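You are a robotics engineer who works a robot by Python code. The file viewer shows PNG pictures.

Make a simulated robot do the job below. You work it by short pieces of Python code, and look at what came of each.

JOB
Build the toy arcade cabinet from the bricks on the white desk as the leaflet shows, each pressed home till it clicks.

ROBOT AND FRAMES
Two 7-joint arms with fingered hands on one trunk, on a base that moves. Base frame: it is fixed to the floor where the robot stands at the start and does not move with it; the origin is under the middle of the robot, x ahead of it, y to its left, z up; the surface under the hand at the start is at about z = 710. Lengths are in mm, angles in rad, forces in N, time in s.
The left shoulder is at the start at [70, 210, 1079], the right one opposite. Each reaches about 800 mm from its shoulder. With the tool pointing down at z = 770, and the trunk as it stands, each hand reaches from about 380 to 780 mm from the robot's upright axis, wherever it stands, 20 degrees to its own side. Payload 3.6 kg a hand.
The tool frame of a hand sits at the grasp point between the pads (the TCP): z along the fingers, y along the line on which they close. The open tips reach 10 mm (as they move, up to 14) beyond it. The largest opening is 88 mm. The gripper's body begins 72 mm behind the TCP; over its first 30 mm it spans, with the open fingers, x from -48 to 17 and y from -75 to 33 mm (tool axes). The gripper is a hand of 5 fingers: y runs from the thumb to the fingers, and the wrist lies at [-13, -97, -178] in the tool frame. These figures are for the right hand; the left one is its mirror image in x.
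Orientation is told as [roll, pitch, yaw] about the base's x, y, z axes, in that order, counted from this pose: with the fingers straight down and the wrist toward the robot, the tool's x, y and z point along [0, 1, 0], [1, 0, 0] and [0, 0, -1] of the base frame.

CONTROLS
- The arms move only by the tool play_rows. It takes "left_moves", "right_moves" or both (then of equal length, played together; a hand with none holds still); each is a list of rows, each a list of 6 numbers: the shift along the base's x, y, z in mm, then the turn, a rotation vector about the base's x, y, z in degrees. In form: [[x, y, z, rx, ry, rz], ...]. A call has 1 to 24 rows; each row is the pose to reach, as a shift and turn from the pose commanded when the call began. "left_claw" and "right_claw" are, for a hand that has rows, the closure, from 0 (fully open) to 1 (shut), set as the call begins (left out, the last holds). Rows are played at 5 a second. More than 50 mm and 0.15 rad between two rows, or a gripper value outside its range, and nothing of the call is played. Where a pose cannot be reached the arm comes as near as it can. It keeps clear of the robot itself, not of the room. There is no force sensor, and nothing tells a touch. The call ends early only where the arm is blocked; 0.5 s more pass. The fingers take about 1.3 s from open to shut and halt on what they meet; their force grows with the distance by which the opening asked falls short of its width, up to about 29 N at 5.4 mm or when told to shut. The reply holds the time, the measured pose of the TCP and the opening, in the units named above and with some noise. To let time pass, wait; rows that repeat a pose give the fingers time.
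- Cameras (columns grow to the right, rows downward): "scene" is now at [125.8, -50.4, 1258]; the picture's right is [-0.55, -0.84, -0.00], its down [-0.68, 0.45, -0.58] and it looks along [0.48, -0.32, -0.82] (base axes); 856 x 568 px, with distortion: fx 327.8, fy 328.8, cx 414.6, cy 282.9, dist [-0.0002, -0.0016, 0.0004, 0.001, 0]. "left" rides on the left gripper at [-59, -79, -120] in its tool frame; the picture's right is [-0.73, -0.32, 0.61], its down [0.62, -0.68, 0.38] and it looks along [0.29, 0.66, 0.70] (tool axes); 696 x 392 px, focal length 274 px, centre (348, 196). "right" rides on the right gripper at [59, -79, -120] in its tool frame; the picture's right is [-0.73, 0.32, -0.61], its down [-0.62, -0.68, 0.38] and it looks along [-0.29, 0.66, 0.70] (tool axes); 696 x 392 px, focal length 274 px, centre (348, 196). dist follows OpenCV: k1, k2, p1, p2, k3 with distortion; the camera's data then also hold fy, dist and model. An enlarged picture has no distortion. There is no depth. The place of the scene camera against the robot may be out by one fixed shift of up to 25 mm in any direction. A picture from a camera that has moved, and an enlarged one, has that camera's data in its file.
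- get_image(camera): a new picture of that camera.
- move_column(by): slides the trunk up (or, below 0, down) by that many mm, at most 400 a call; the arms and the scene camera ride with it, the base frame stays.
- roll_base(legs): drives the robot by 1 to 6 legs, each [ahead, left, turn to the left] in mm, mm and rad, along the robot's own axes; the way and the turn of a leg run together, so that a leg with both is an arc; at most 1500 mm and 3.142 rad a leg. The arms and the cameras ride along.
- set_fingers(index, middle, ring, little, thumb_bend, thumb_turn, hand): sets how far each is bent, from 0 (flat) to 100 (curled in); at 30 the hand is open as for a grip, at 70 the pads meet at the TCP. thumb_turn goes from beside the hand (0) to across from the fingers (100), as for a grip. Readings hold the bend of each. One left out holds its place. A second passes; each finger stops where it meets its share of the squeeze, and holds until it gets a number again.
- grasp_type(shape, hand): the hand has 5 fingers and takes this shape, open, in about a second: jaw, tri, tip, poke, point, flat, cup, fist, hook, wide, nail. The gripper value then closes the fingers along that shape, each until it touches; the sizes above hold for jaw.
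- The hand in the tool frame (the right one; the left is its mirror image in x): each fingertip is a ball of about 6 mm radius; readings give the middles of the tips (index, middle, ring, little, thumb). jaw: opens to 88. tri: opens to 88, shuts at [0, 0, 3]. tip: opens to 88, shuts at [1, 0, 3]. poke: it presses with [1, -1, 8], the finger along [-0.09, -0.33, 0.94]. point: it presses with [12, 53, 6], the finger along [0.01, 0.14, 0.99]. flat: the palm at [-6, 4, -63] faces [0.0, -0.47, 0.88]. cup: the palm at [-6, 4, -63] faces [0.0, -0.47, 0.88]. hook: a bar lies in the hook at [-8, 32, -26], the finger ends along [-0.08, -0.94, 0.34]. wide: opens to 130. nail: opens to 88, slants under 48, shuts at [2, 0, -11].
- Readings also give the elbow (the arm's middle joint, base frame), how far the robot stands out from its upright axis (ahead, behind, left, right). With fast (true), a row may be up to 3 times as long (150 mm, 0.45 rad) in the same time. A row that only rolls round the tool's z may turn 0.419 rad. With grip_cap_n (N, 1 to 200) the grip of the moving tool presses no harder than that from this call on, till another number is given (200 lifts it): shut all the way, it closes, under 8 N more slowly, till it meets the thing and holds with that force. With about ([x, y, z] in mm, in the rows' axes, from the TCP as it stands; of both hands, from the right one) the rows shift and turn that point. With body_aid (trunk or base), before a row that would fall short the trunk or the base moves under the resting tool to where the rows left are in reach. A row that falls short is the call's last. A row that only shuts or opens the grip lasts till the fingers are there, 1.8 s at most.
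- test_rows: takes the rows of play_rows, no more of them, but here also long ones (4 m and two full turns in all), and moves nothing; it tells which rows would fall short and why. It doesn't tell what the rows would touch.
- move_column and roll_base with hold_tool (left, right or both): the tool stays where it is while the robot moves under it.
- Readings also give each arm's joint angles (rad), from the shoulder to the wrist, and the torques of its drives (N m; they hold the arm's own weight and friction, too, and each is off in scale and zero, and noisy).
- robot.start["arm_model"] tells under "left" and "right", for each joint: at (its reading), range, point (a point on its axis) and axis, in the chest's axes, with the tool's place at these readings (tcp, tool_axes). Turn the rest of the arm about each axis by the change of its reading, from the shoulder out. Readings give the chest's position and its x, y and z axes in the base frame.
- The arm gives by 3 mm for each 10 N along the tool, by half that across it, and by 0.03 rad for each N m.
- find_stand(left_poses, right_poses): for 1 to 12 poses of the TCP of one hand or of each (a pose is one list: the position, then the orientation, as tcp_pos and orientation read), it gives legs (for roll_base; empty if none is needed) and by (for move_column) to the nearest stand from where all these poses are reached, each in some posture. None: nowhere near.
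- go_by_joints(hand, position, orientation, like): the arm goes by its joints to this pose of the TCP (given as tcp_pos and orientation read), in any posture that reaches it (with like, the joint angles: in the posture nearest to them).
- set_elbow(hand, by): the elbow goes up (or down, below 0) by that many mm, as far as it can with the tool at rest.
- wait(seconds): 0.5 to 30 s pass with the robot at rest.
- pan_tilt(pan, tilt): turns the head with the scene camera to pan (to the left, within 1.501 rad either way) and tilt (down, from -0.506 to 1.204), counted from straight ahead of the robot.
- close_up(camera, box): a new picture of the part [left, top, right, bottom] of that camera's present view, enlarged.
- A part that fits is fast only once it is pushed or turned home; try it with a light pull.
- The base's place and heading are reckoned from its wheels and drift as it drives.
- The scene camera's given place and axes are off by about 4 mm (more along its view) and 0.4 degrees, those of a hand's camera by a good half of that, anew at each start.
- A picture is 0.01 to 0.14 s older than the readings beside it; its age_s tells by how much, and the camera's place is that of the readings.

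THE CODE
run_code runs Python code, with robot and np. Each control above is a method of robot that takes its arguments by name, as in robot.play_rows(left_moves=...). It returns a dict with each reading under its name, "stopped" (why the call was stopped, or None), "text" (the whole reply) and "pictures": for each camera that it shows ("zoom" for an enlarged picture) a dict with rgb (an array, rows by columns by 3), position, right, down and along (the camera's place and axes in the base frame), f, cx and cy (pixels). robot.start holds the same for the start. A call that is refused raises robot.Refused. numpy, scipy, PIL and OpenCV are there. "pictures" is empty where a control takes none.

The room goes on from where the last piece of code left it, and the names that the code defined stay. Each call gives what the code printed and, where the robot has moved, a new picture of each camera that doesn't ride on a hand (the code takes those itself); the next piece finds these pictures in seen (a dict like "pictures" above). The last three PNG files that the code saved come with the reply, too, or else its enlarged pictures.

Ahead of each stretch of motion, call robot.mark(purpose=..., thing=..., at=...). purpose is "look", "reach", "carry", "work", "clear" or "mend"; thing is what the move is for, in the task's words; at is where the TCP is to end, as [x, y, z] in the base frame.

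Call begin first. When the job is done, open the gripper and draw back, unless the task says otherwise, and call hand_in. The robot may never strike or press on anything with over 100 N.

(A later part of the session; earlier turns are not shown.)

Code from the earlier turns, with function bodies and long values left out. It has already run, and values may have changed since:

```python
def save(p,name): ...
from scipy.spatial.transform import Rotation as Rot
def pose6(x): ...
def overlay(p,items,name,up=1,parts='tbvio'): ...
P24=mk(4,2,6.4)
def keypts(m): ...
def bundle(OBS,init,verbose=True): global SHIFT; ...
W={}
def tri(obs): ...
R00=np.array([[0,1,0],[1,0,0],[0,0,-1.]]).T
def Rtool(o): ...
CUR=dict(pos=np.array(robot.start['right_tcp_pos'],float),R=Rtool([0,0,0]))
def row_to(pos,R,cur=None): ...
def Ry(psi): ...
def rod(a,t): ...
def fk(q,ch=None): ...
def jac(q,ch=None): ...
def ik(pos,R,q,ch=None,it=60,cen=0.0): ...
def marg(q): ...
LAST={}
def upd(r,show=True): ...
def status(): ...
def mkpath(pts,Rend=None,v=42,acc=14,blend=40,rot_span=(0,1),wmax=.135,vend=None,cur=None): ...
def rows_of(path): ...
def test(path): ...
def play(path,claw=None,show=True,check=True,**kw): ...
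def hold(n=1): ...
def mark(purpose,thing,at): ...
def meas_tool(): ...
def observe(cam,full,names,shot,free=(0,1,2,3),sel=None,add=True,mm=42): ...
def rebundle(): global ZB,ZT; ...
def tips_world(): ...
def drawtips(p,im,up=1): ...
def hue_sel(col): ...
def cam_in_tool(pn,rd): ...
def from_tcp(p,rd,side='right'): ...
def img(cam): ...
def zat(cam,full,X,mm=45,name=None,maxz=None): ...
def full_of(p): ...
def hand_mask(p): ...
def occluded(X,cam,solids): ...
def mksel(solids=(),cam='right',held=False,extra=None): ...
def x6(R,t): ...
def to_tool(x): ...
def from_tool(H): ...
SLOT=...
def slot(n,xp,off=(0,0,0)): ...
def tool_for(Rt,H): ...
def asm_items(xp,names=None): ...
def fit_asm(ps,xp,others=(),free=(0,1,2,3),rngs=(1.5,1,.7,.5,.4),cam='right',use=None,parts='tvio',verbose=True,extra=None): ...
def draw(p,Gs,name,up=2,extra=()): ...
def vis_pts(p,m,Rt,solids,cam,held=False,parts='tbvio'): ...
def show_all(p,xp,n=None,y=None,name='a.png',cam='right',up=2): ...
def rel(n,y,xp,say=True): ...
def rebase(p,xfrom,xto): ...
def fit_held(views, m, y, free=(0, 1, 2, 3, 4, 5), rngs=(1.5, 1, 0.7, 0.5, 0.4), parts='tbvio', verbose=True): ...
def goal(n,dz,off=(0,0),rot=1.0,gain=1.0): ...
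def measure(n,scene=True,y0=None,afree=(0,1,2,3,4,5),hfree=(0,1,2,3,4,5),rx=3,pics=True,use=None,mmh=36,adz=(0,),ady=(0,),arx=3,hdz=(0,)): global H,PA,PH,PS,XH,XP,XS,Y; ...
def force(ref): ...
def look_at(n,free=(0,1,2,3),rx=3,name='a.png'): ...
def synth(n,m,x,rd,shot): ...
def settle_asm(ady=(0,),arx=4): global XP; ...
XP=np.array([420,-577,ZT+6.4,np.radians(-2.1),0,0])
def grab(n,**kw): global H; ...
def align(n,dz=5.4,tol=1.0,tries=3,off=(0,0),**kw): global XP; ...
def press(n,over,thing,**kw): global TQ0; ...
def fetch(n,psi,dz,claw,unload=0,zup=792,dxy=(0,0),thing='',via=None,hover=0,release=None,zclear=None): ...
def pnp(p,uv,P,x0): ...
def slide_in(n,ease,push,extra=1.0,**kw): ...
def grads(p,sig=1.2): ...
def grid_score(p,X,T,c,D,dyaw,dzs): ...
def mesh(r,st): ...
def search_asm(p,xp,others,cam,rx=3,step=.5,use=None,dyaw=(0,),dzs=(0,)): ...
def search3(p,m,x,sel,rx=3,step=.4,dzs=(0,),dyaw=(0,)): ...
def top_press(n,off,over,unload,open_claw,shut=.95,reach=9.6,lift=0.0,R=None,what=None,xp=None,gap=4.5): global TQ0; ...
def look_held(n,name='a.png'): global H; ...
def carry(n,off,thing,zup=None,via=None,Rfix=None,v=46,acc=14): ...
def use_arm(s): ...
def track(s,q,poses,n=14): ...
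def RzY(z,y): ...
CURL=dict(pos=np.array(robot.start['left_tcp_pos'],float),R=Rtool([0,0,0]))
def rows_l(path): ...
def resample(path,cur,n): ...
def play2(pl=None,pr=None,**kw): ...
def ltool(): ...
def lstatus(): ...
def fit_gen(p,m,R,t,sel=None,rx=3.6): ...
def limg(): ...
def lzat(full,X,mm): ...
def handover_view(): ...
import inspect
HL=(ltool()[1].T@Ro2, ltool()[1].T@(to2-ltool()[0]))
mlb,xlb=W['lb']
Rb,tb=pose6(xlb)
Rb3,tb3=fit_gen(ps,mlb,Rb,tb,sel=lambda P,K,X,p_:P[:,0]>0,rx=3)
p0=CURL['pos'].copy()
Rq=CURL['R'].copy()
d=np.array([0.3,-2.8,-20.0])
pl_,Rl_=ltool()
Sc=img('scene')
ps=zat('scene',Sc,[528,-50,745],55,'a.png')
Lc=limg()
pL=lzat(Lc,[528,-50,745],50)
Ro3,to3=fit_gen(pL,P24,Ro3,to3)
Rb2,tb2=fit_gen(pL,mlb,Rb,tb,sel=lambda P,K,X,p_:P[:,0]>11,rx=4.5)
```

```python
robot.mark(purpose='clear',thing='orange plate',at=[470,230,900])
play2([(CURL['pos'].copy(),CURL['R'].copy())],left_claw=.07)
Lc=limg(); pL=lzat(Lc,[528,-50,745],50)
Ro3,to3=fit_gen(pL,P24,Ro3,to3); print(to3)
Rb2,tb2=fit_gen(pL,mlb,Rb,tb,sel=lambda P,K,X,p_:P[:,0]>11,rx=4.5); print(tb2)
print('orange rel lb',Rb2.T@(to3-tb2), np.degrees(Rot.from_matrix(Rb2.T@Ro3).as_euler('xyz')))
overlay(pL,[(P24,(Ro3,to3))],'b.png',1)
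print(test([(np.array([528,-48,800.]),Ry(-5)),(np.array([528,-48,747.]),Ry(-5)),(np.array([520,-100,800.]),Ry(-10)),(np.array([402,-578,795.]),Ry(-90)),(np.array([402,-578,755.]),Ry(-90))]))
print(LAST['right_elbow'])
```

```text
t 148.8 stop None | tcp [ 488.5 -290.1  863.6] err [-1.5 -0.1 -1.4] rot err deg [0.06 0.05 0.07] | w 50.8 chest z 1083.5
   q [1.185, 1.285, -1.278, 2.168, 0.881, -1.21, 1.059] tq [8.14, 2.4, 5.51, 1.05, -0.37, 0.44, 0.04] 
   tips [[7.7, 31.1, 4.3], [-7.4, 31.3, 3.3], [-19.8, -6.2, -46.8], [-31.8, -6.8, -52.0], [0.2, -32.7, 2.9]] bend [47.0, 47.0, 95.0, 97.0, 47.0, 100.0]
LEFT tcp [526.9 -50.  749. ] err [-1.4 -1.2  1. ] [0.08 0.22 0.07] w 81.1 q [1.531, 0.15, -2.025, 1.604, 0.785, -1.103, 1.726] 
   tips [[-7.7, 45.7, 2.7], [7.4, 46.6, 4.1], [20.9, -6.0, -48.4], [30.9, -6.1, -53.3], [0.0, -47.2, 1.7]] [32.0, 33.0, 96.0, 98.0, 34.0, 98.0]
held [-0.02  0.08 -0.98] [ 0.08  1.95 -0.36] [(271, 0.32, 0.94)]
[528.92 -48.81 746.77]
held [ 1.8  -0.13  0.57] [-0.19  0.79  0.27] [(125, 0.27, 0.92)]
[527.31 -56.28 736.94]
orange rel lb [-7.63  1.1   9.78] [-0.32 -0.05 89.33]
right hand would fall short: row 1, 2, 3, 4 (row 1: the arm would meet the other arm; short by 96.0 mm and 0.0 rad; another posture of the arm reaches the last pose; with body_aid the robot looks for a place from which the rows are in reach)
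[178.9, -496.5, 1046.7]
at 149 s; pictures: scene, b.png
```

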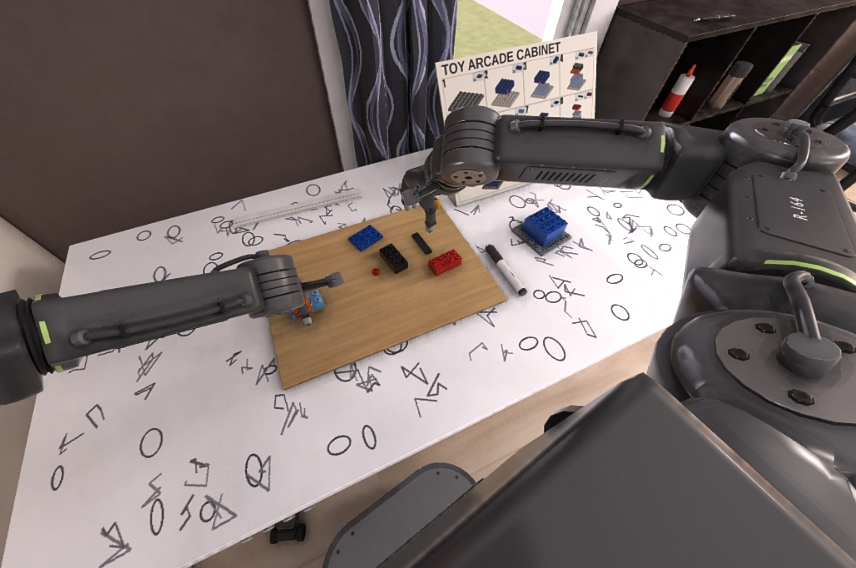

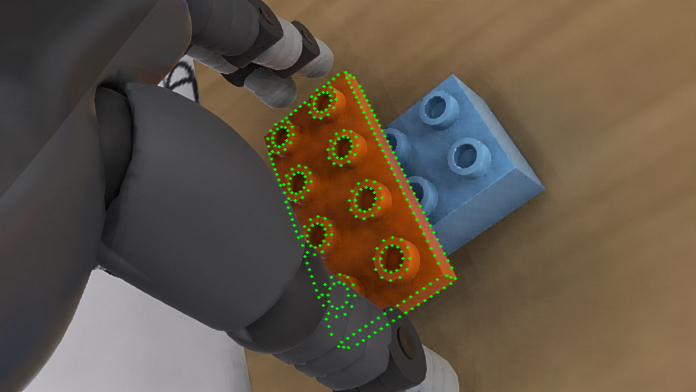

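```python
W['orange'][1]=np.array([529.3,-47.0,747.15,np.radians(-5.5),0,0])
g=W['orange'][1][:3].copy()
pl=mkpath([[528,-48,815],[490,240,900]],Ry(10),rot_span=(.2,1),v=46,cur=CURL,blend=30)
pr=mkpath([[g[0],g[1],800],g+[0,0,.3]],Ry(-5.5),v=40,blend=30,vend=6)
print(len(pl),len(pr))
d=4; n=max(len(pl),len(pr)+d)
pr_full=[(CUR['pos'].copy(),CUR['R'].copy())]*d+pr; pl_full=pl+[pl[-1]]*(len(pr_full)-len(pl))
for (p,R),(p2,R2) in zip(pl_full,pr_full): print(p.round(0),p2.round(0))
print(robot.test_rows(left_moves=rows_l(pl_full),right_moves=rows_of(pr_full))['text'])
```

```text
11 12
[528. -49. 757.] [ 490. -290.  865.]
[528. -48. 780.] [ 490. -290.  865.]
[527. -37. 814.] [ 490. -290.  865.]
[521.   4. 830.] [ 490. -290.  865.]
[516.  46. 843.] [ 491. -281.  863.]
[510.  89. 855.] [ 495. -259.  857.]
[504. 132. 868.] [ 501. -225.  848.]
[499. 175. 881.] [ 507. -188.  838.]
[494. 209. 891.] [ 513. -150.  828.]
[491. 231. 897.] [ 519. -114.  818.]
[490. 240. 900.] [524. -82. 809.]
[490. 240. 900.] [528. -57. 798.]
[490. 240. 900.] [529. -48. 779.]
[490. 240. 900.] [529. -47. 763.]
[490. 240. 900.] [529. -47. 752.]
[490. 240. 900.] [529. -47. 747.]
every row is in reach
left fingertips at the last pose, as now bent (base frame): [[535.0, 242.0, 898.0], [534.0, 257.0, 897.0], [479.0, 261.0, 949.0], [477.0, 271.0, 955.0], [442.0, 233.0, 899.0]]
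right fingertips at the last pose, as now bent (base frame): [[561.0, -43.0, 743.0], [559.0, -57.0, 743.0], [521.0, -67.0, 794.0], [519.0, -77.0, 799.0], [497.0, -44.0, 744.0]]
at 149 s; pictures: scene
```

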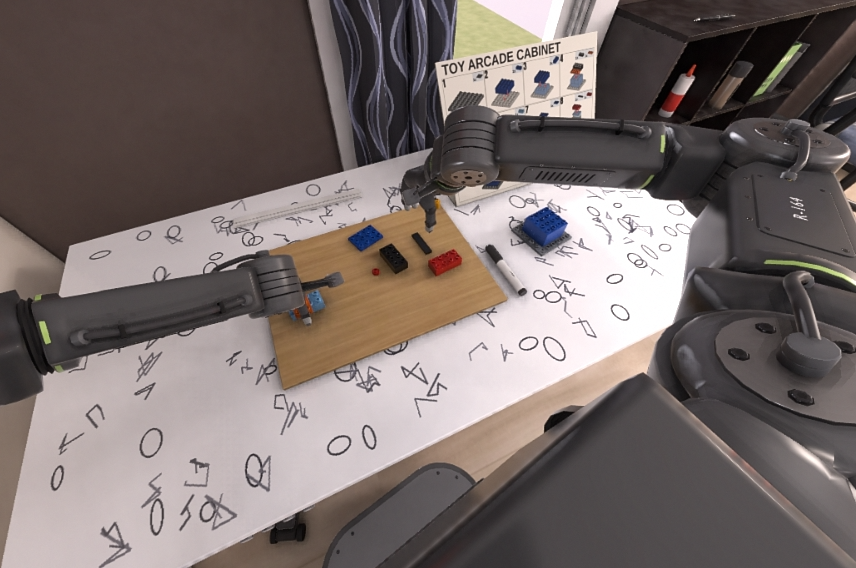

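```python
robot.mark(purpose='reach',thing='orange plate',at=[float(v) for v in g])
play2(pl_full,pr_full,right_claw=.07)
y=look_at('orange',free=(0,1,2,3))
print(test([(np.array([520,-100,800.]),Ry(-10)),(np.array([402,-578,795.]),Ry(-90)),(np.array([402,-578,755.]),Ry(-90))]))
```

```text
t 153.2 stop None | tcp [528.9 -45.8 746.6] err [-0.4   1.2  -0.85] rot err deg [-0.15  0.24  0.06] | w 79.2 chest z 1081.7
   q [1.538, 0.382, -2.035, 1.766, 0.73, -1.178, 1.822] tq [12.51, 0.21, 5.19, 0.71, -0.42, 0.02, 0.03] 
   tips [[6.8, 46.4, 2.7], [-6.7, 47.5, 2.4], [-19.8, -6.2, -46.8], [-31.8, -6.8, -52.0], [0.7, -46.5, 2.1]] bend [33.0, 33.0, 95.0, 97.0, 35.0, 98.0]
LEFT tcp [491.1 241.3 899.8] err [ 1.1  1.3 -0.2] [ 0.14  0.2  -0.09] w 81.1 q [1.984, 1.096, -2.059, 2.21, 0.998, -1.21, 1.421] 
   tips [[-7.7, 45.7, 2.7], [7.4, 46.6, 4.1], [20.3, -5.5, -46.5], [31.2, -6.8, -51.3], [0.0, -47.2, 1.7]] [32.0, 33.0, 95.0, 96.0, 34.0, 98.0]
held [526.89 -48.71 746.95] [-5.4  0.   0. ] [(182, 0.2, 0.96)]
in tool [-3.09 -1.72 -0.34] rot [-0.23  0.17 -0.05] vs map [-2.41 -1.71 -0.2 ]
every row is in reach
at 153 s; pictures: scene, a.png
```

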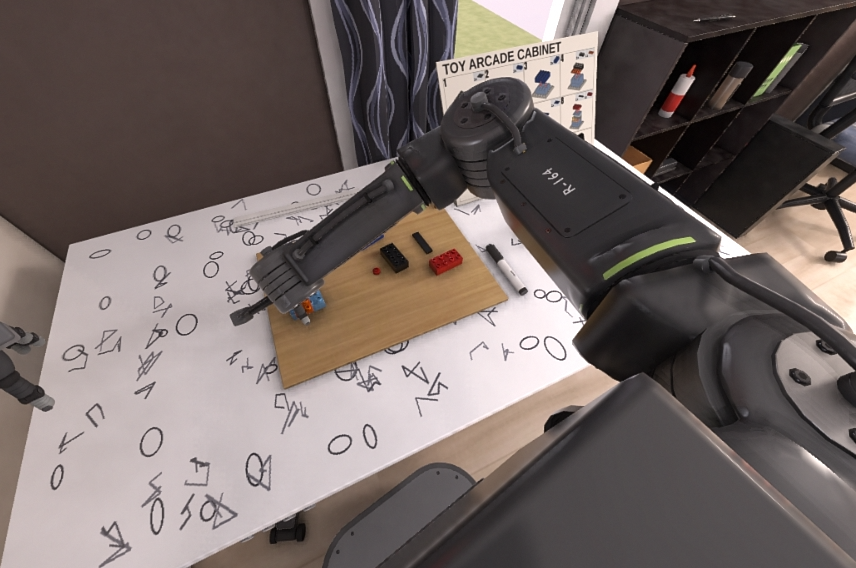

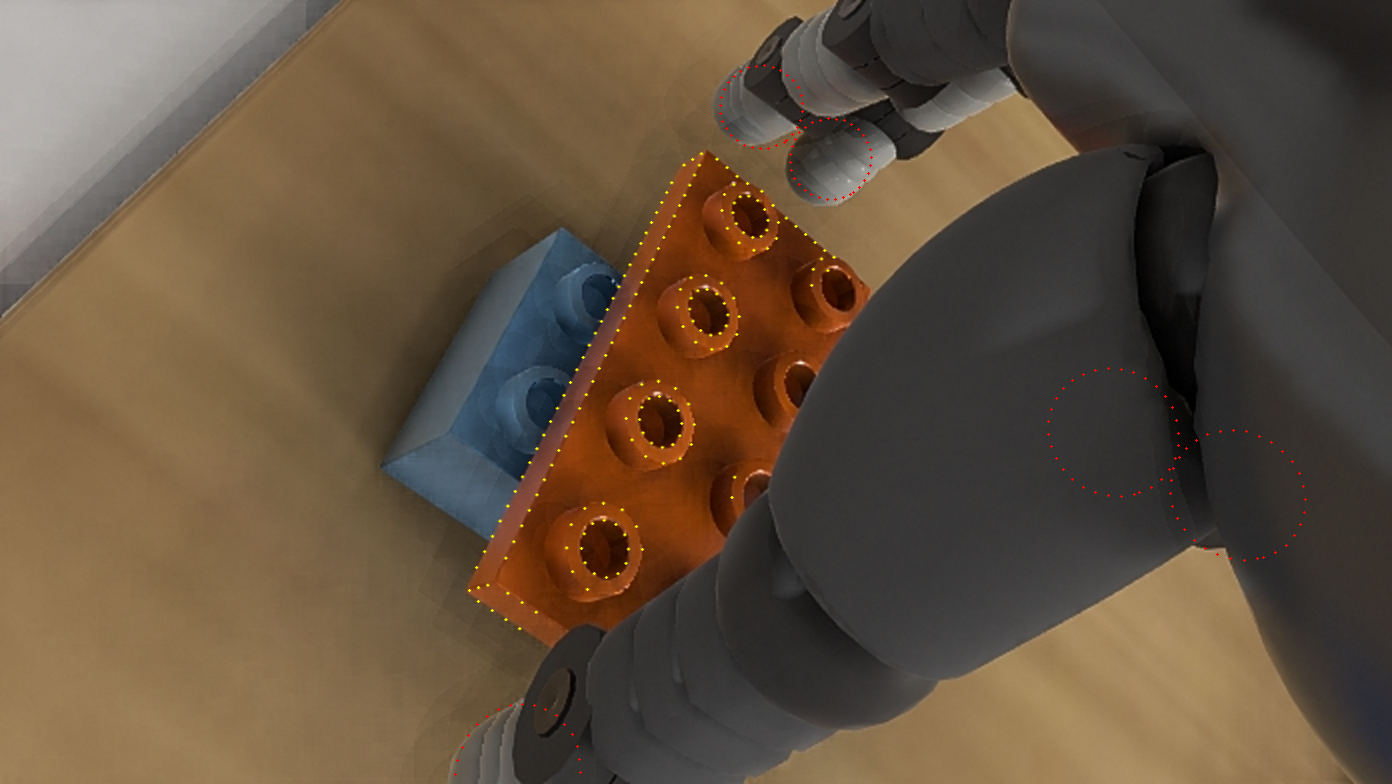

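```python
W['orange'][1]=y.copy()
play(hold(1),claw=1.0,grip_cap_n=20)
r=robot.wait(seconds=.5); upd(r)
y=look_at('orange',free=(0,1,2,3,4,5),rx=4,name='c.png'); H=to_tool(y)
```

```text
t 154.9 stop None | tcp [528.9 -45.9 746.5] err [-0.4   1.1  -0.95] rot err deg [-0.15  0.24  0.06] | w 56.1 chest z 1081.7
   q [1.538, 0.382, -2.035, 1.766, 0.73, -1.178, 1.822] tq [12.75, 0.12, 5.17, 0.66, -0.37, -0.06, 0.02] 
   tips [[7.3, 36.1, 2.3], [-7.2, 36.0, 2.8], [-20.7, -5.9, -50.6], [-29.9, -5.7, -56.0], [-1.0, -34.5, 2.8]] bend [42.0, 42.0, 99.0, 100.0, 48.0, 99.0]
t 155.4 stop None | tcp [528.9 -45.9 746.6] err [-0.4   1.1  -0.85] rot err deg [-0.15  0.24  0.06] | w 56.0 chest z 1081.7
   q [1.538, 0.382, -2.035, 1.766, 0.73, -1.178, 1.822] tq [12.62, -0.05, 5.12, 0.67, -0.39, -0.06, 0.03] 
   tips [[7.3, 36.1, 2.3], [-7.2, 36.0, 2.8], [-21.4, -5.0, -52.5], [-30.6, -4.9, -57.7], [-1.0, -34.5, 2.8]] bend [43.0, 43.0, 100.0, 100.0, 48.0, 99.0]
held [529.99 -49.47 746.69] [-5.66 -0.01  0.01] [(172, 0.2, 0.95)]
in tool [-3.45  1.43 -0.09] rot [-0.22  0.16  0.22] vs map [ 3.1  -0.76 -0.26]
at 155 s; pictures: scene, c.png
```

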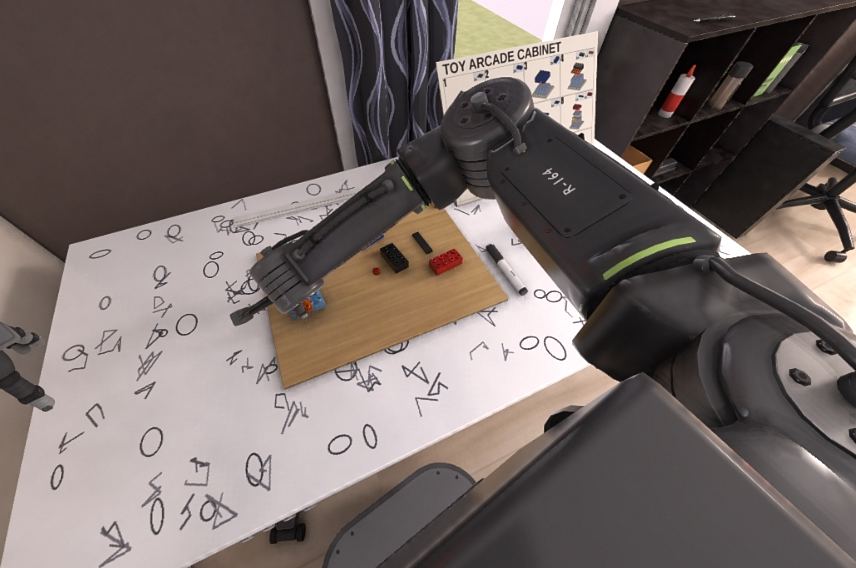

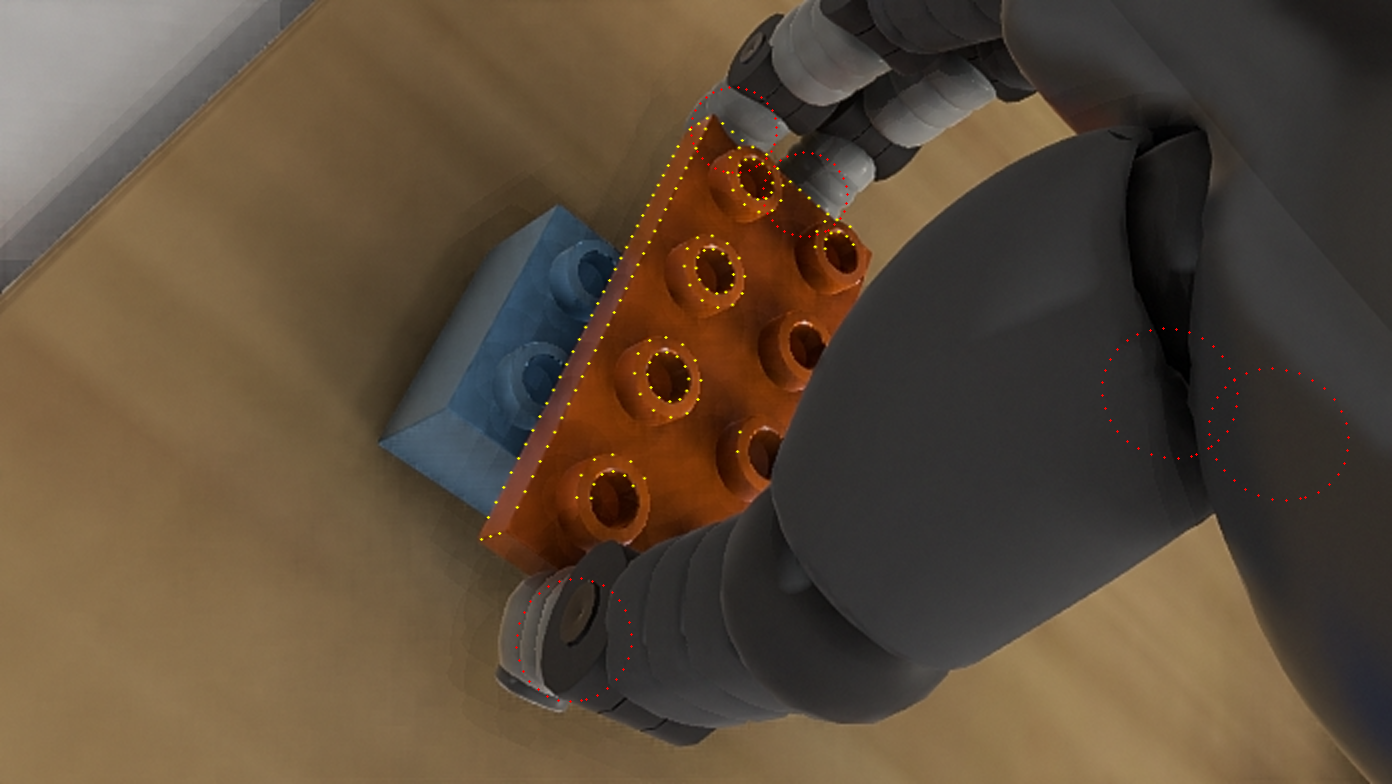

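```python
carry('orange',(0,0,10),'orange plate',zup=796,v=42,acc=12)
measure('orange')
```

```text
[ 405.07 -576.97  770.13] [ -0.16   0.22 -89.88]
21
Traceback (most recent call last):
  File "code100", line 1, in <module>
    carry('orange',(0,0,10),'orange plate',zup=796,v=42,acc=12)
    ~~~~~^^^^^^^^^^^^^^^^^^^^^^^^^^^^^^^^^^^^^^^^^^^^^^^^^^^^^^
  File "code79", line 8, in carry
    mark('carry',thing,pos-[off[0],off[1],off[2]]); play(path)
                                                    ~~~~^^^^^^
RuntimeError: right hand would fall short: row 14, 15, 16 (row 14: joint 3, 6 at its end (1 is at the shoulder); short by 11.0 mm and 0.035 rad; another posture of the arm reaches the last pose; with body_aid the robot looks for a place from which the rows are in reach)
at 155 s; pictures: scene
```

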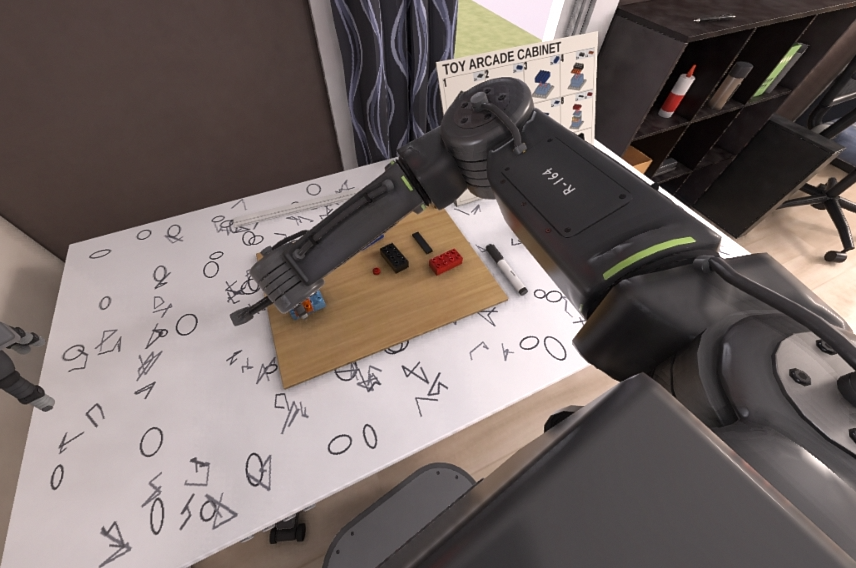

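```python
def carry(n,off,thing,zup=None,via=None,Rfix=None,v=46,acc=14,spans=((.08,.8),(.2,.88),(.35,.9),(.45,.93)),z0=None,dry=False):
    pos,R=tool_for(slot(n,XP,off),H)
    if Rfix is not None: R=Rfix; pos=slot(n,XP,off)[1]-R@H[1]
    print(pos,np.degrees(Rot.from_matrix(R@R00.T).as_euler('xyz')))
    zup=zup or pos[2]+28
    for sp in spans:
        path=mkpath([[CUR['pos'][0],CUR['pos'][1],z0 or max(CUR['pos'][2]+30,zup-25)]]+(via or [])+[[pos[0],pos[1],zup],pos],R,rot_span=sp,vend=6,v=v,acc=acc)
        t=robot.test_rows(right_moves=rows_of(path[:24]))['text']; print(sp,len(path),t[:150])
        if 'every row' in t:
            if dry: return path
            mark('carry',thing,pos-[off[0],off[1],off[2]]); play(path); return path
    raise RuntimeError('no way')
path=carry('orange',(0,0,10),'orange plate',zup=790,v=42,acc=12,dry=True)
for p,R in path: print(p.round(0),np.degrees(Rot.from_matrix(R@R00.T).as_euler('xyz'))[2].round(0))
```

```text
[ 405.07 -576.97  770.13] [ -0.16   0.22 -89.88]
(0.08, 0.8) 21 every row is in reach
right fingertips at the last pose, as now bent (base frame): [[412.0, -613.0, 767.0], [398.0, -613.0, 767.0], [384.0, -572.0, 82
[529. -47. 755.] -6.0
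[527. -55. 771.] -6.0
[521. -83. 778.] -7.0
[ 512. -121.  779.] -12.0
[ 503. -159.  780.] -20.0
[ 495. -193.  781.] -27.0
[ 488. -223.  782.] -34.0
[ 481. -252.  782.] -42.0
[ 475. -281.  783.] -49.0
[ 468. -309.  784.] -57.0
[ 461. -339.  784.] -64.0
[ 453. -370.  785.] -72.0
[ 445. -406.  786.] -79.0
[ 436. -445.  787.] -86.0
[ 427. -482.  788.] -90.0
[ 420. -513.  788.] -90.0
[ 414. -539.  789.] -90.0
[ 409. -559.  788.] -90.0
[ 406. -573.  783.] -90.0
[ 405. -577.  775.] -90.0
[ 405. -577.  770.] -90.0
at 155 s; pictures: scene
```

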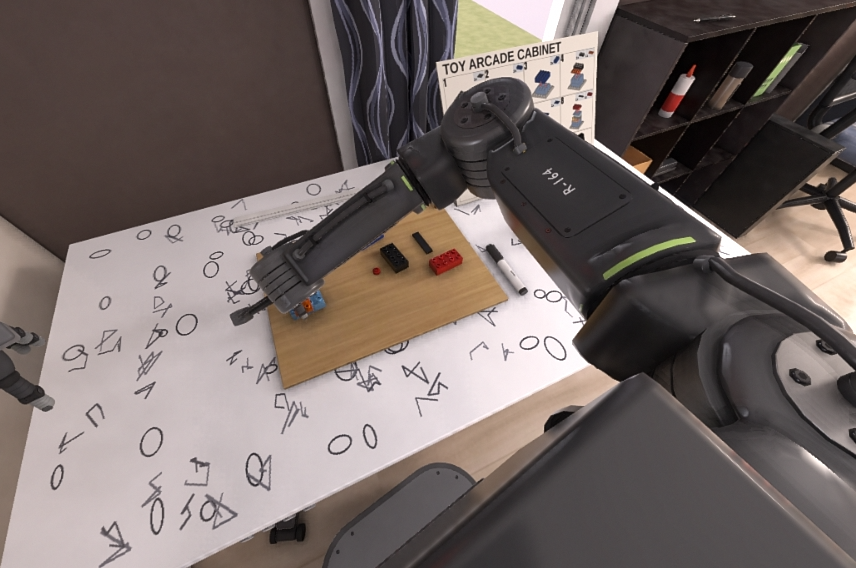

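```python
carry('orange',(0,0,10),'orange plate',zup=790,v=42,acc=12,spans=((.2,.86),(.08,.8)))
measure('orange')
```

```text
[ 405.07 -576.97  770.13] [ -0.16   0.22 -89.88]
(0.2, 0.86) 21 every row is in reach
right fingertips at the last pose, as now bent (base frame): [[412.0, -613.0, 767.0], [398.0, -613.0, 767.0], [384.0, -572.0, 82
t 160.8 stop None | tcp [ 404.4 -576.2  771. ] err [-0.67  0.77  0.87] rot err deg [0.07 0.02 0.04] | w 55.7 chest z 1084.7
   q [1.852, 1.456, -2.313, 1.695, 0.902, -1.333, 2.03] tq [6.93, -2.32, 5.14, 0.4, -0.41, -0.24, 0.04] 
   tips [[7.3, 36.1, 2.3], [-8.2, 35.8, 3.3], [-21.3, -5.3, -54.6], [-31.4, -4.1, -58.4], [-1.0, -34.5, 2.8]] bend [43.0, 43.0, 100.0, 100.0, 48.0, 99.0]
held [ 400.97 -577.66  771.2 ] [-90.08   0.1   -0.95] [(176, 0.27, 0.88)]
asm [ 418.15 -577.87  715.87] yaw [ 0.06  0.16 -0.13] n 1032 med 0.32 in 0.94
hand only: REL orange top [-1.05  0.38 10.57] bottom [-0.96  0.38 10.57] rot [-0.06 -0.82 -0.14]
asm [ 417.76 -578.97  715.32] yaw [ 0.29  0.16 -0.13] n 745 med 0.46 in 0.87
held [ 401.29 -577.07  771.9 ] [-90.31   0.55  -1.17] [(172, 0.36, 0.87), (224, 0.37, 0.96)]
both:      REL orange top [-0.72  0.97 11.27] bottom [-0.61  1.02 11.27] rot [ 0.39 -1.04 -0.37]
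in hand [-3.11  0.86 -0.89] asm moved [0.53 0.55 0.44] 0.16
at 161 s; pictures: scene, b.png, a.png
```

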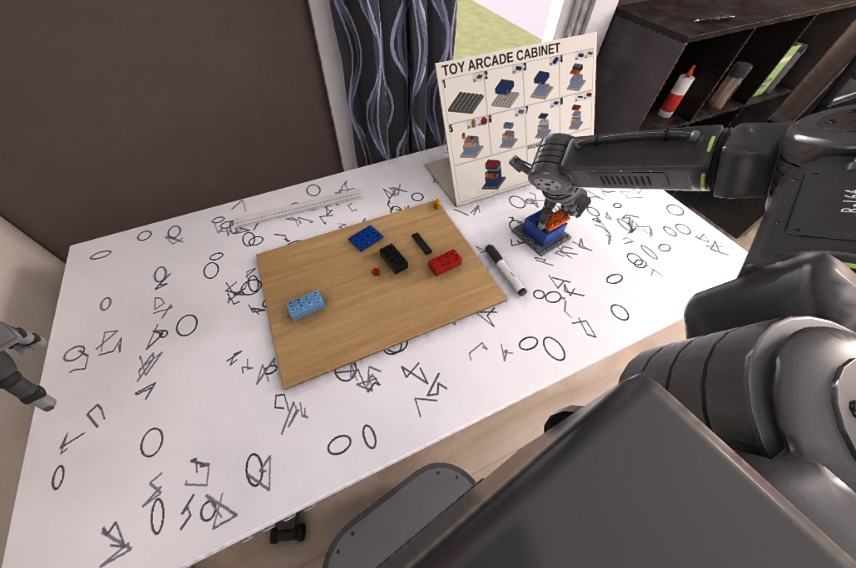

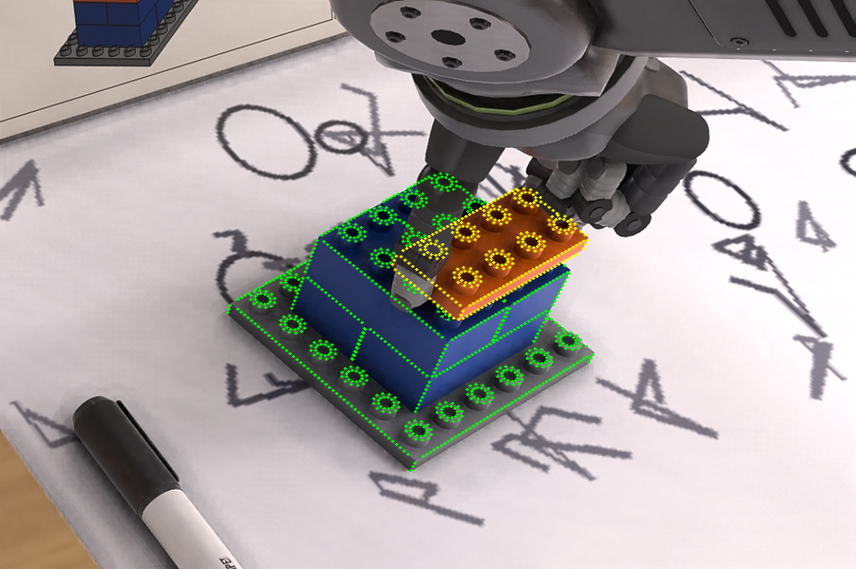

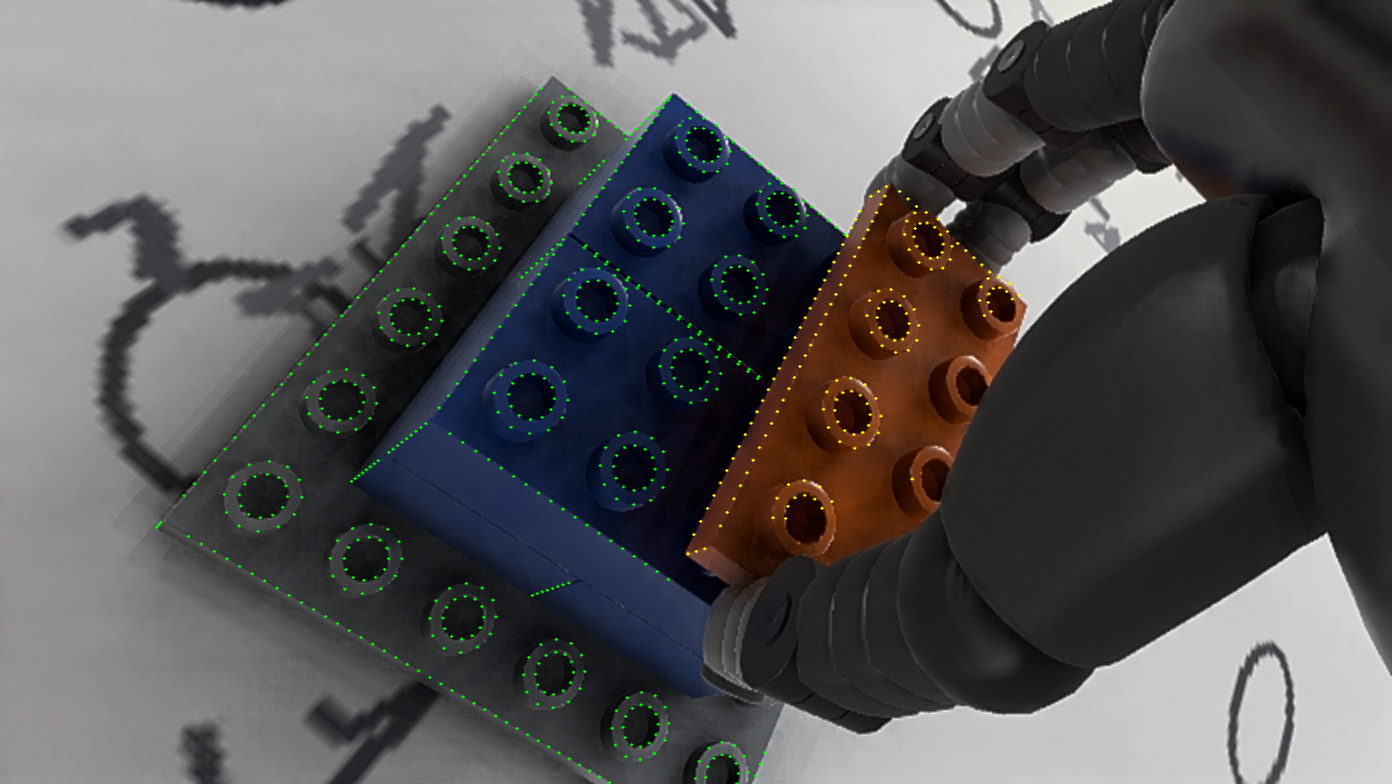

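```python
ok=align('orange',dz=5.6,tol=.6,tries=1); print(ok)
```

```text
move [ 0.72 -0.94 -5.73]
held [ 401.99 -578.89  765.9 ] [-89.61  -0.35   0.3 ] [(174, 0.2, 0.94)]
asm [ 417.36 -578.86  716.32] yaw [ 0.04  0.23 -0.06] n 1008 med 0.32 in 0.92
hand only: REL orange top [0.69 0.18 4.79] bottom [0.65 0.12 4.79] rot [-0.58  0.37  0.35]
asm [ 417.36 -578.56  715.7 ] yaw [ 0.28  0.23 -0.06] n 740 med 0.45 in 0.86
held [ 402.32 -578.31  766.55] [-89.83   0.02  -0.14] [(173, 0.35, 0.94), (221, 0.38, 0.96)]
both:      REL orange top [1.02 0.76 5.44] bottom [1.03 0.74 5.44] rot [-0.21 -0.08  0.14]
in hand [-3.11  0.88 -0.88] asm moved [-0.79 -0.98  0.9 ] -0.03
False
at 162 s; pictures: scene, a.png
```

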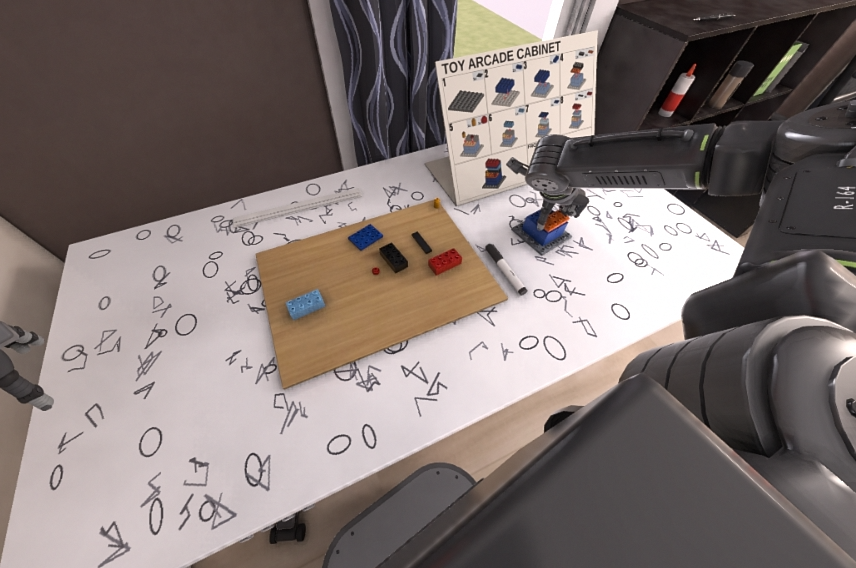

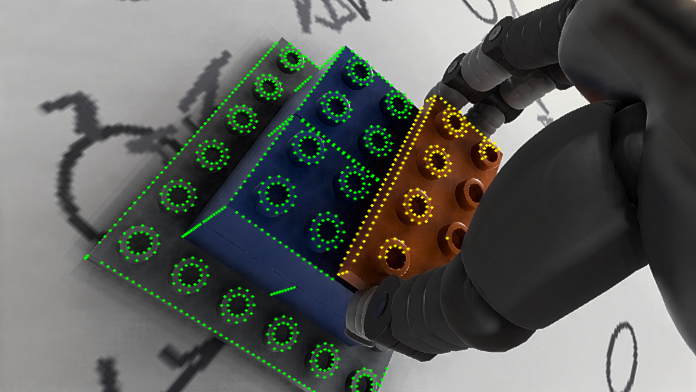

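```python
ok=align('orange',dz=5.2,tol=.6,tries=1,off=(0.15,0.25)); print(ok)
```

```text
move [-0.87 -0.52 -0.24]
held [ 402.4  -579.57  763.71] [-89.61  -0.37   0.34] [(175, 0.19, 0.95)]
asm [ 418.14 -578.91  714.74] yaw [ 0.03  0.25 -0.05] n 1018 med 0.31 in 0.92
hand only: REL orange top [ 0.3  -0.44  4.19] bottom [ 0.26 -0.51  4.19] rot [-0.62  0.39  0.36]
asm [ 417.55 -578.66  715.56] yaw [ 0.3   0.25 -0.05] n 741 med 0.45 in 0.86
held [ 402.66 -579.12  764.21] [-89.8   -0.04  -0.07] [(174, 0.3, 0.95), (220, 0.37, 0.96)]
both:      REL orange top [0.56 0.01 4.68] bottom [ 0.56 -0.02  4.68] rot [-0.29 -0.02  0.17]
in hand [-3.17  0.99 -0.73] asm moved [ 0.78 -0.05 -0.69] -0.0
True
at 162 s; pictures: scene, a.png
```

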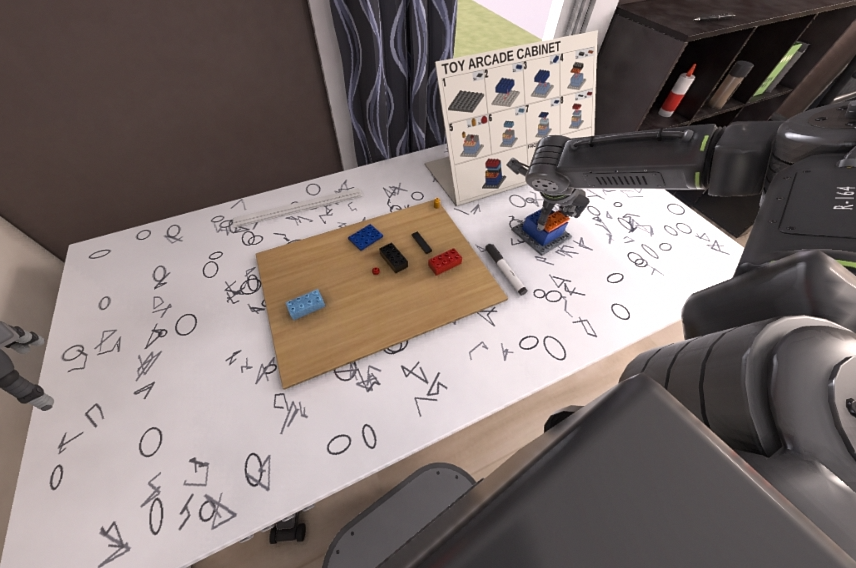

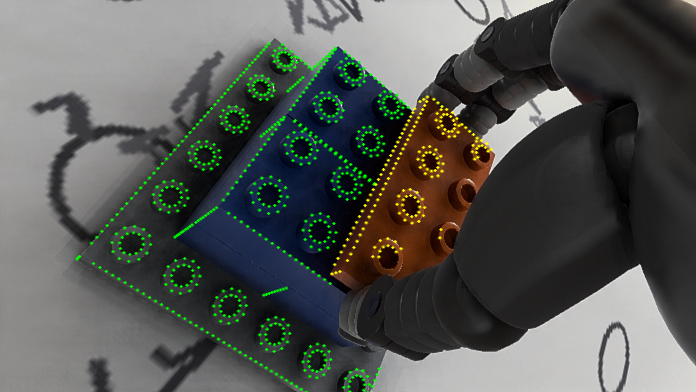

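```python
press('orange',1.0,'the orange plate')
```

```text
[-0.56  0.04 -5.68]
t 162.9 stop None | tcp [ 406.7 -577.7  761. ] err [2.35 0.68 2.52] rot err deg [-0.26 -0.13  0.14] | w 51.6 chest z 1081.3
   q [1.824, 1.428, -2.316, 1.67, 0.904, -1.319, 2.035] tq [4.81, -2.71, 3.66, 0.45, 0.04, 0.42, -0.01] 
   tips [[7.3, 36.1, 2.3], [-5.8, 35.7, 3.1], [-20.5, -4.2, -55.9], [-31.4, -4.1, -58.4], [-0.2, -34.1, 1.7]] bend [43.0, 43.0, 100.0, 100.0, 53.0, 100.0]
F [ 2.25  0.33 -6.59]
held [ 402.9  -579.07  762.71] [-88.82   0.05   1.61] [(165, 0.24, 0.96)]
asm [ 419.23 -578.22  714.81] yaw [ 1.03  0.29 -0.11] n 1005 med 0.33 in 0.92
hand only: REL orange top [-0.25 -0.32  3.14] bottom [-0.44 -0.35  3.14] rot [-0.21  1.72  0.15]
asm [ 417.47 -578.51  715.35] yaw [ 1.39  0.29 -0.11] n 750 med 0.46 in 0.86
held [ 403.21 -578.54  763.24] [-89.03   0.35   0.92] [(164, 0.34, 0.93), (221, 0.36, 0.94)]
both:      REL orange top [0.07 0.2  3.66] bottom [-0.05  0.21  3.66] rot [ 0.09  1.03 -0.06]
in hand [-3.54  0.82 -2.16] asm moved [ 1.87  0.64 -0.62] 1.0
at 163 s; pictures: scene, b.png, a.png
```

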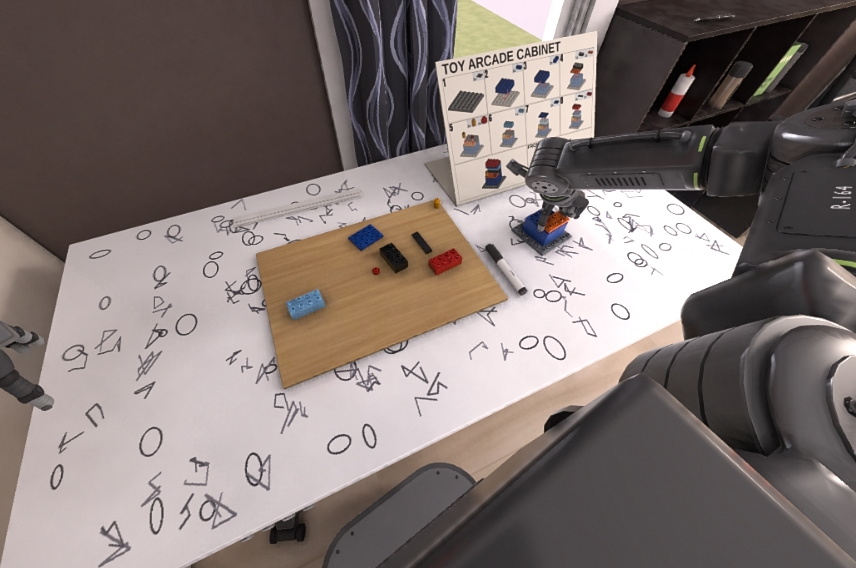

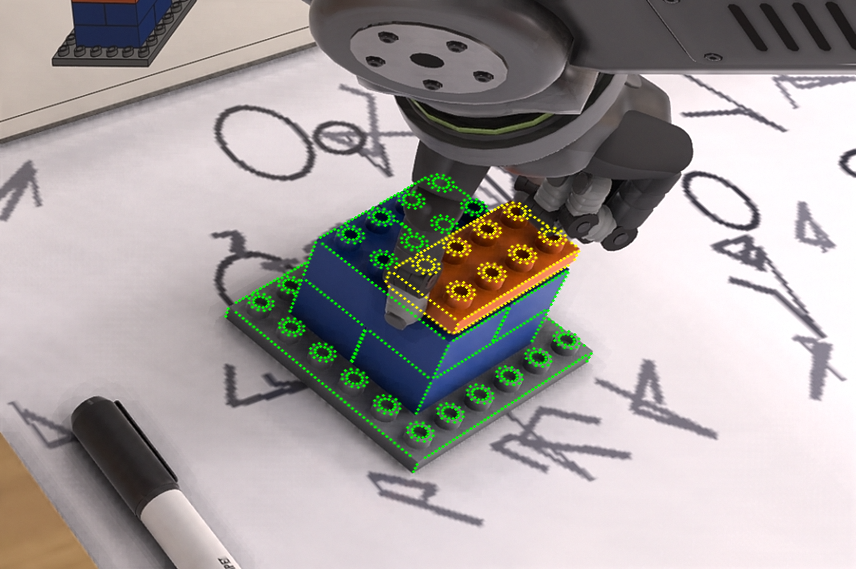

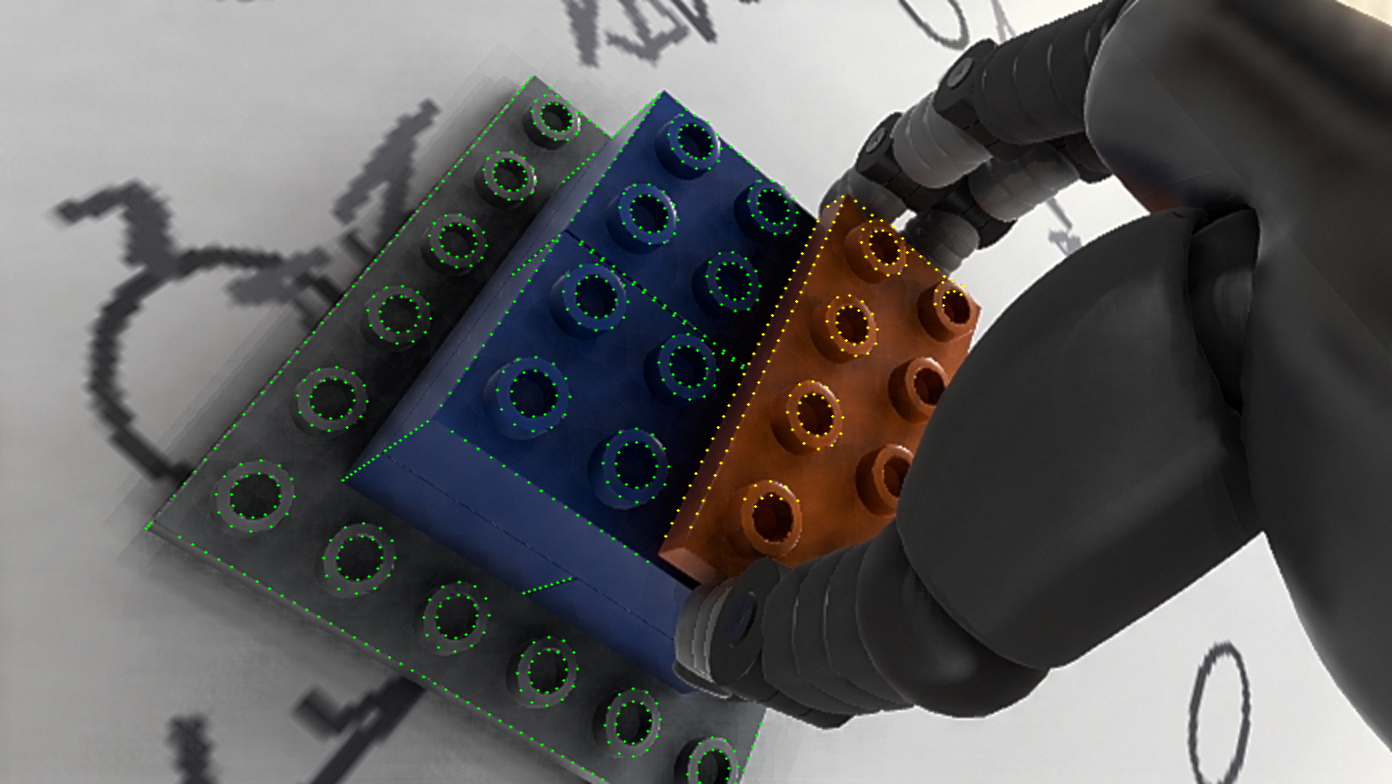

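```python
XP[:2]=(XH[:2]+np.array([417.47,-578.51]))/2; XP[3]=XH[3]
top_press('orange',(0,0),18,2.4,.14,lift=3.2,what='press the orange plate home',R=Ry(-89))
Sc=img('scene'); ps=zat('scene',Sc,XP[:3]+[0,0,35],45,'a.png')
Rc=img('right'); zat('right',Rc,XP[:3]+[-8,0,40],45,'b.png')
```

```text
t 168.5 stop None | tcp [ 402.6 -575.9  772. ] err [ 0.25  2.75 12.62] rot err deg [-0.51 -0.3   0.14] | w 4.6 chest z 1081.5
   q [1.822, 1.464, -2.279, 1.702, 0.88, -1.33, 2.023] tq [-0.94, -1.61, -1.47, 1.03, 1.35, 1.65, -0.08] 
   tips [[5.4, 4.2, 2.6], [-7.4, 5.4, 0.9], [-20.8, -6.1, -46.3], [-30.1, -7.0, -51.8], [-0.1, -2.6, -0.2]] bend [71.0, 71.0, 95.0, 96.0, 75.0, 100.0]
F [  6.68  -2.78 -29.94]
at 169 s; pictures: scene, a.png, b.png
```

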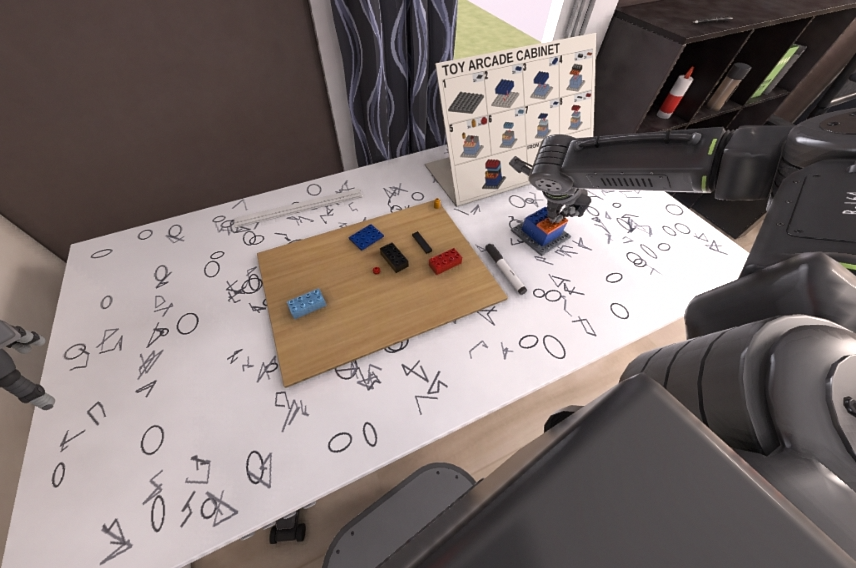

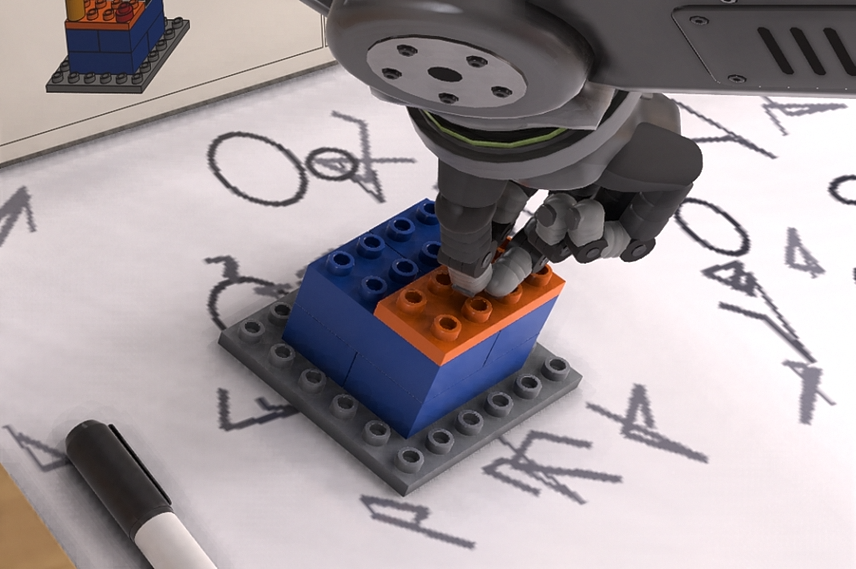

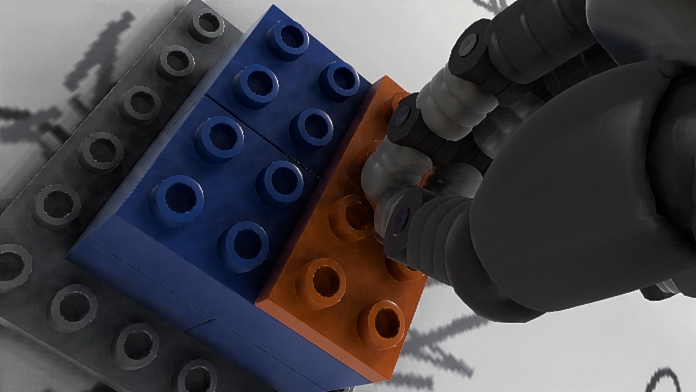

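```python
Sc=img('scene'); ps=zat('scene',Sc,XP[:3]+[-25,10,38],26,'a.png')
Rc=img('right'); zat('right',Rc,XP[:3]+[-8,30,38],22,'b.png')
print(SLOT)
```

```text
{'b3': (-16, 0, 19.2, -90), 'b4': (16, 0, 19.2, -90), 'b1': (0, -16, 38.4, 0), 'b2': (0, 16, 38.4, 0), 'orange': (-16, 0, 44.8, -90), 'black': (16, 0, 57.6, -90), 'yel': (-24, 24, 64.0, 0), 'rr': (-24, -24, 51.2, 0), 'lb': (16, 0, 76.8, -90), 'bp': (8, 0, 83.2, -90), 'tile': (24, 0, 89.6, -90), 'red': (0, 0, 102.4, -90)}
at 169 s; pictures: a.png, b.png
```

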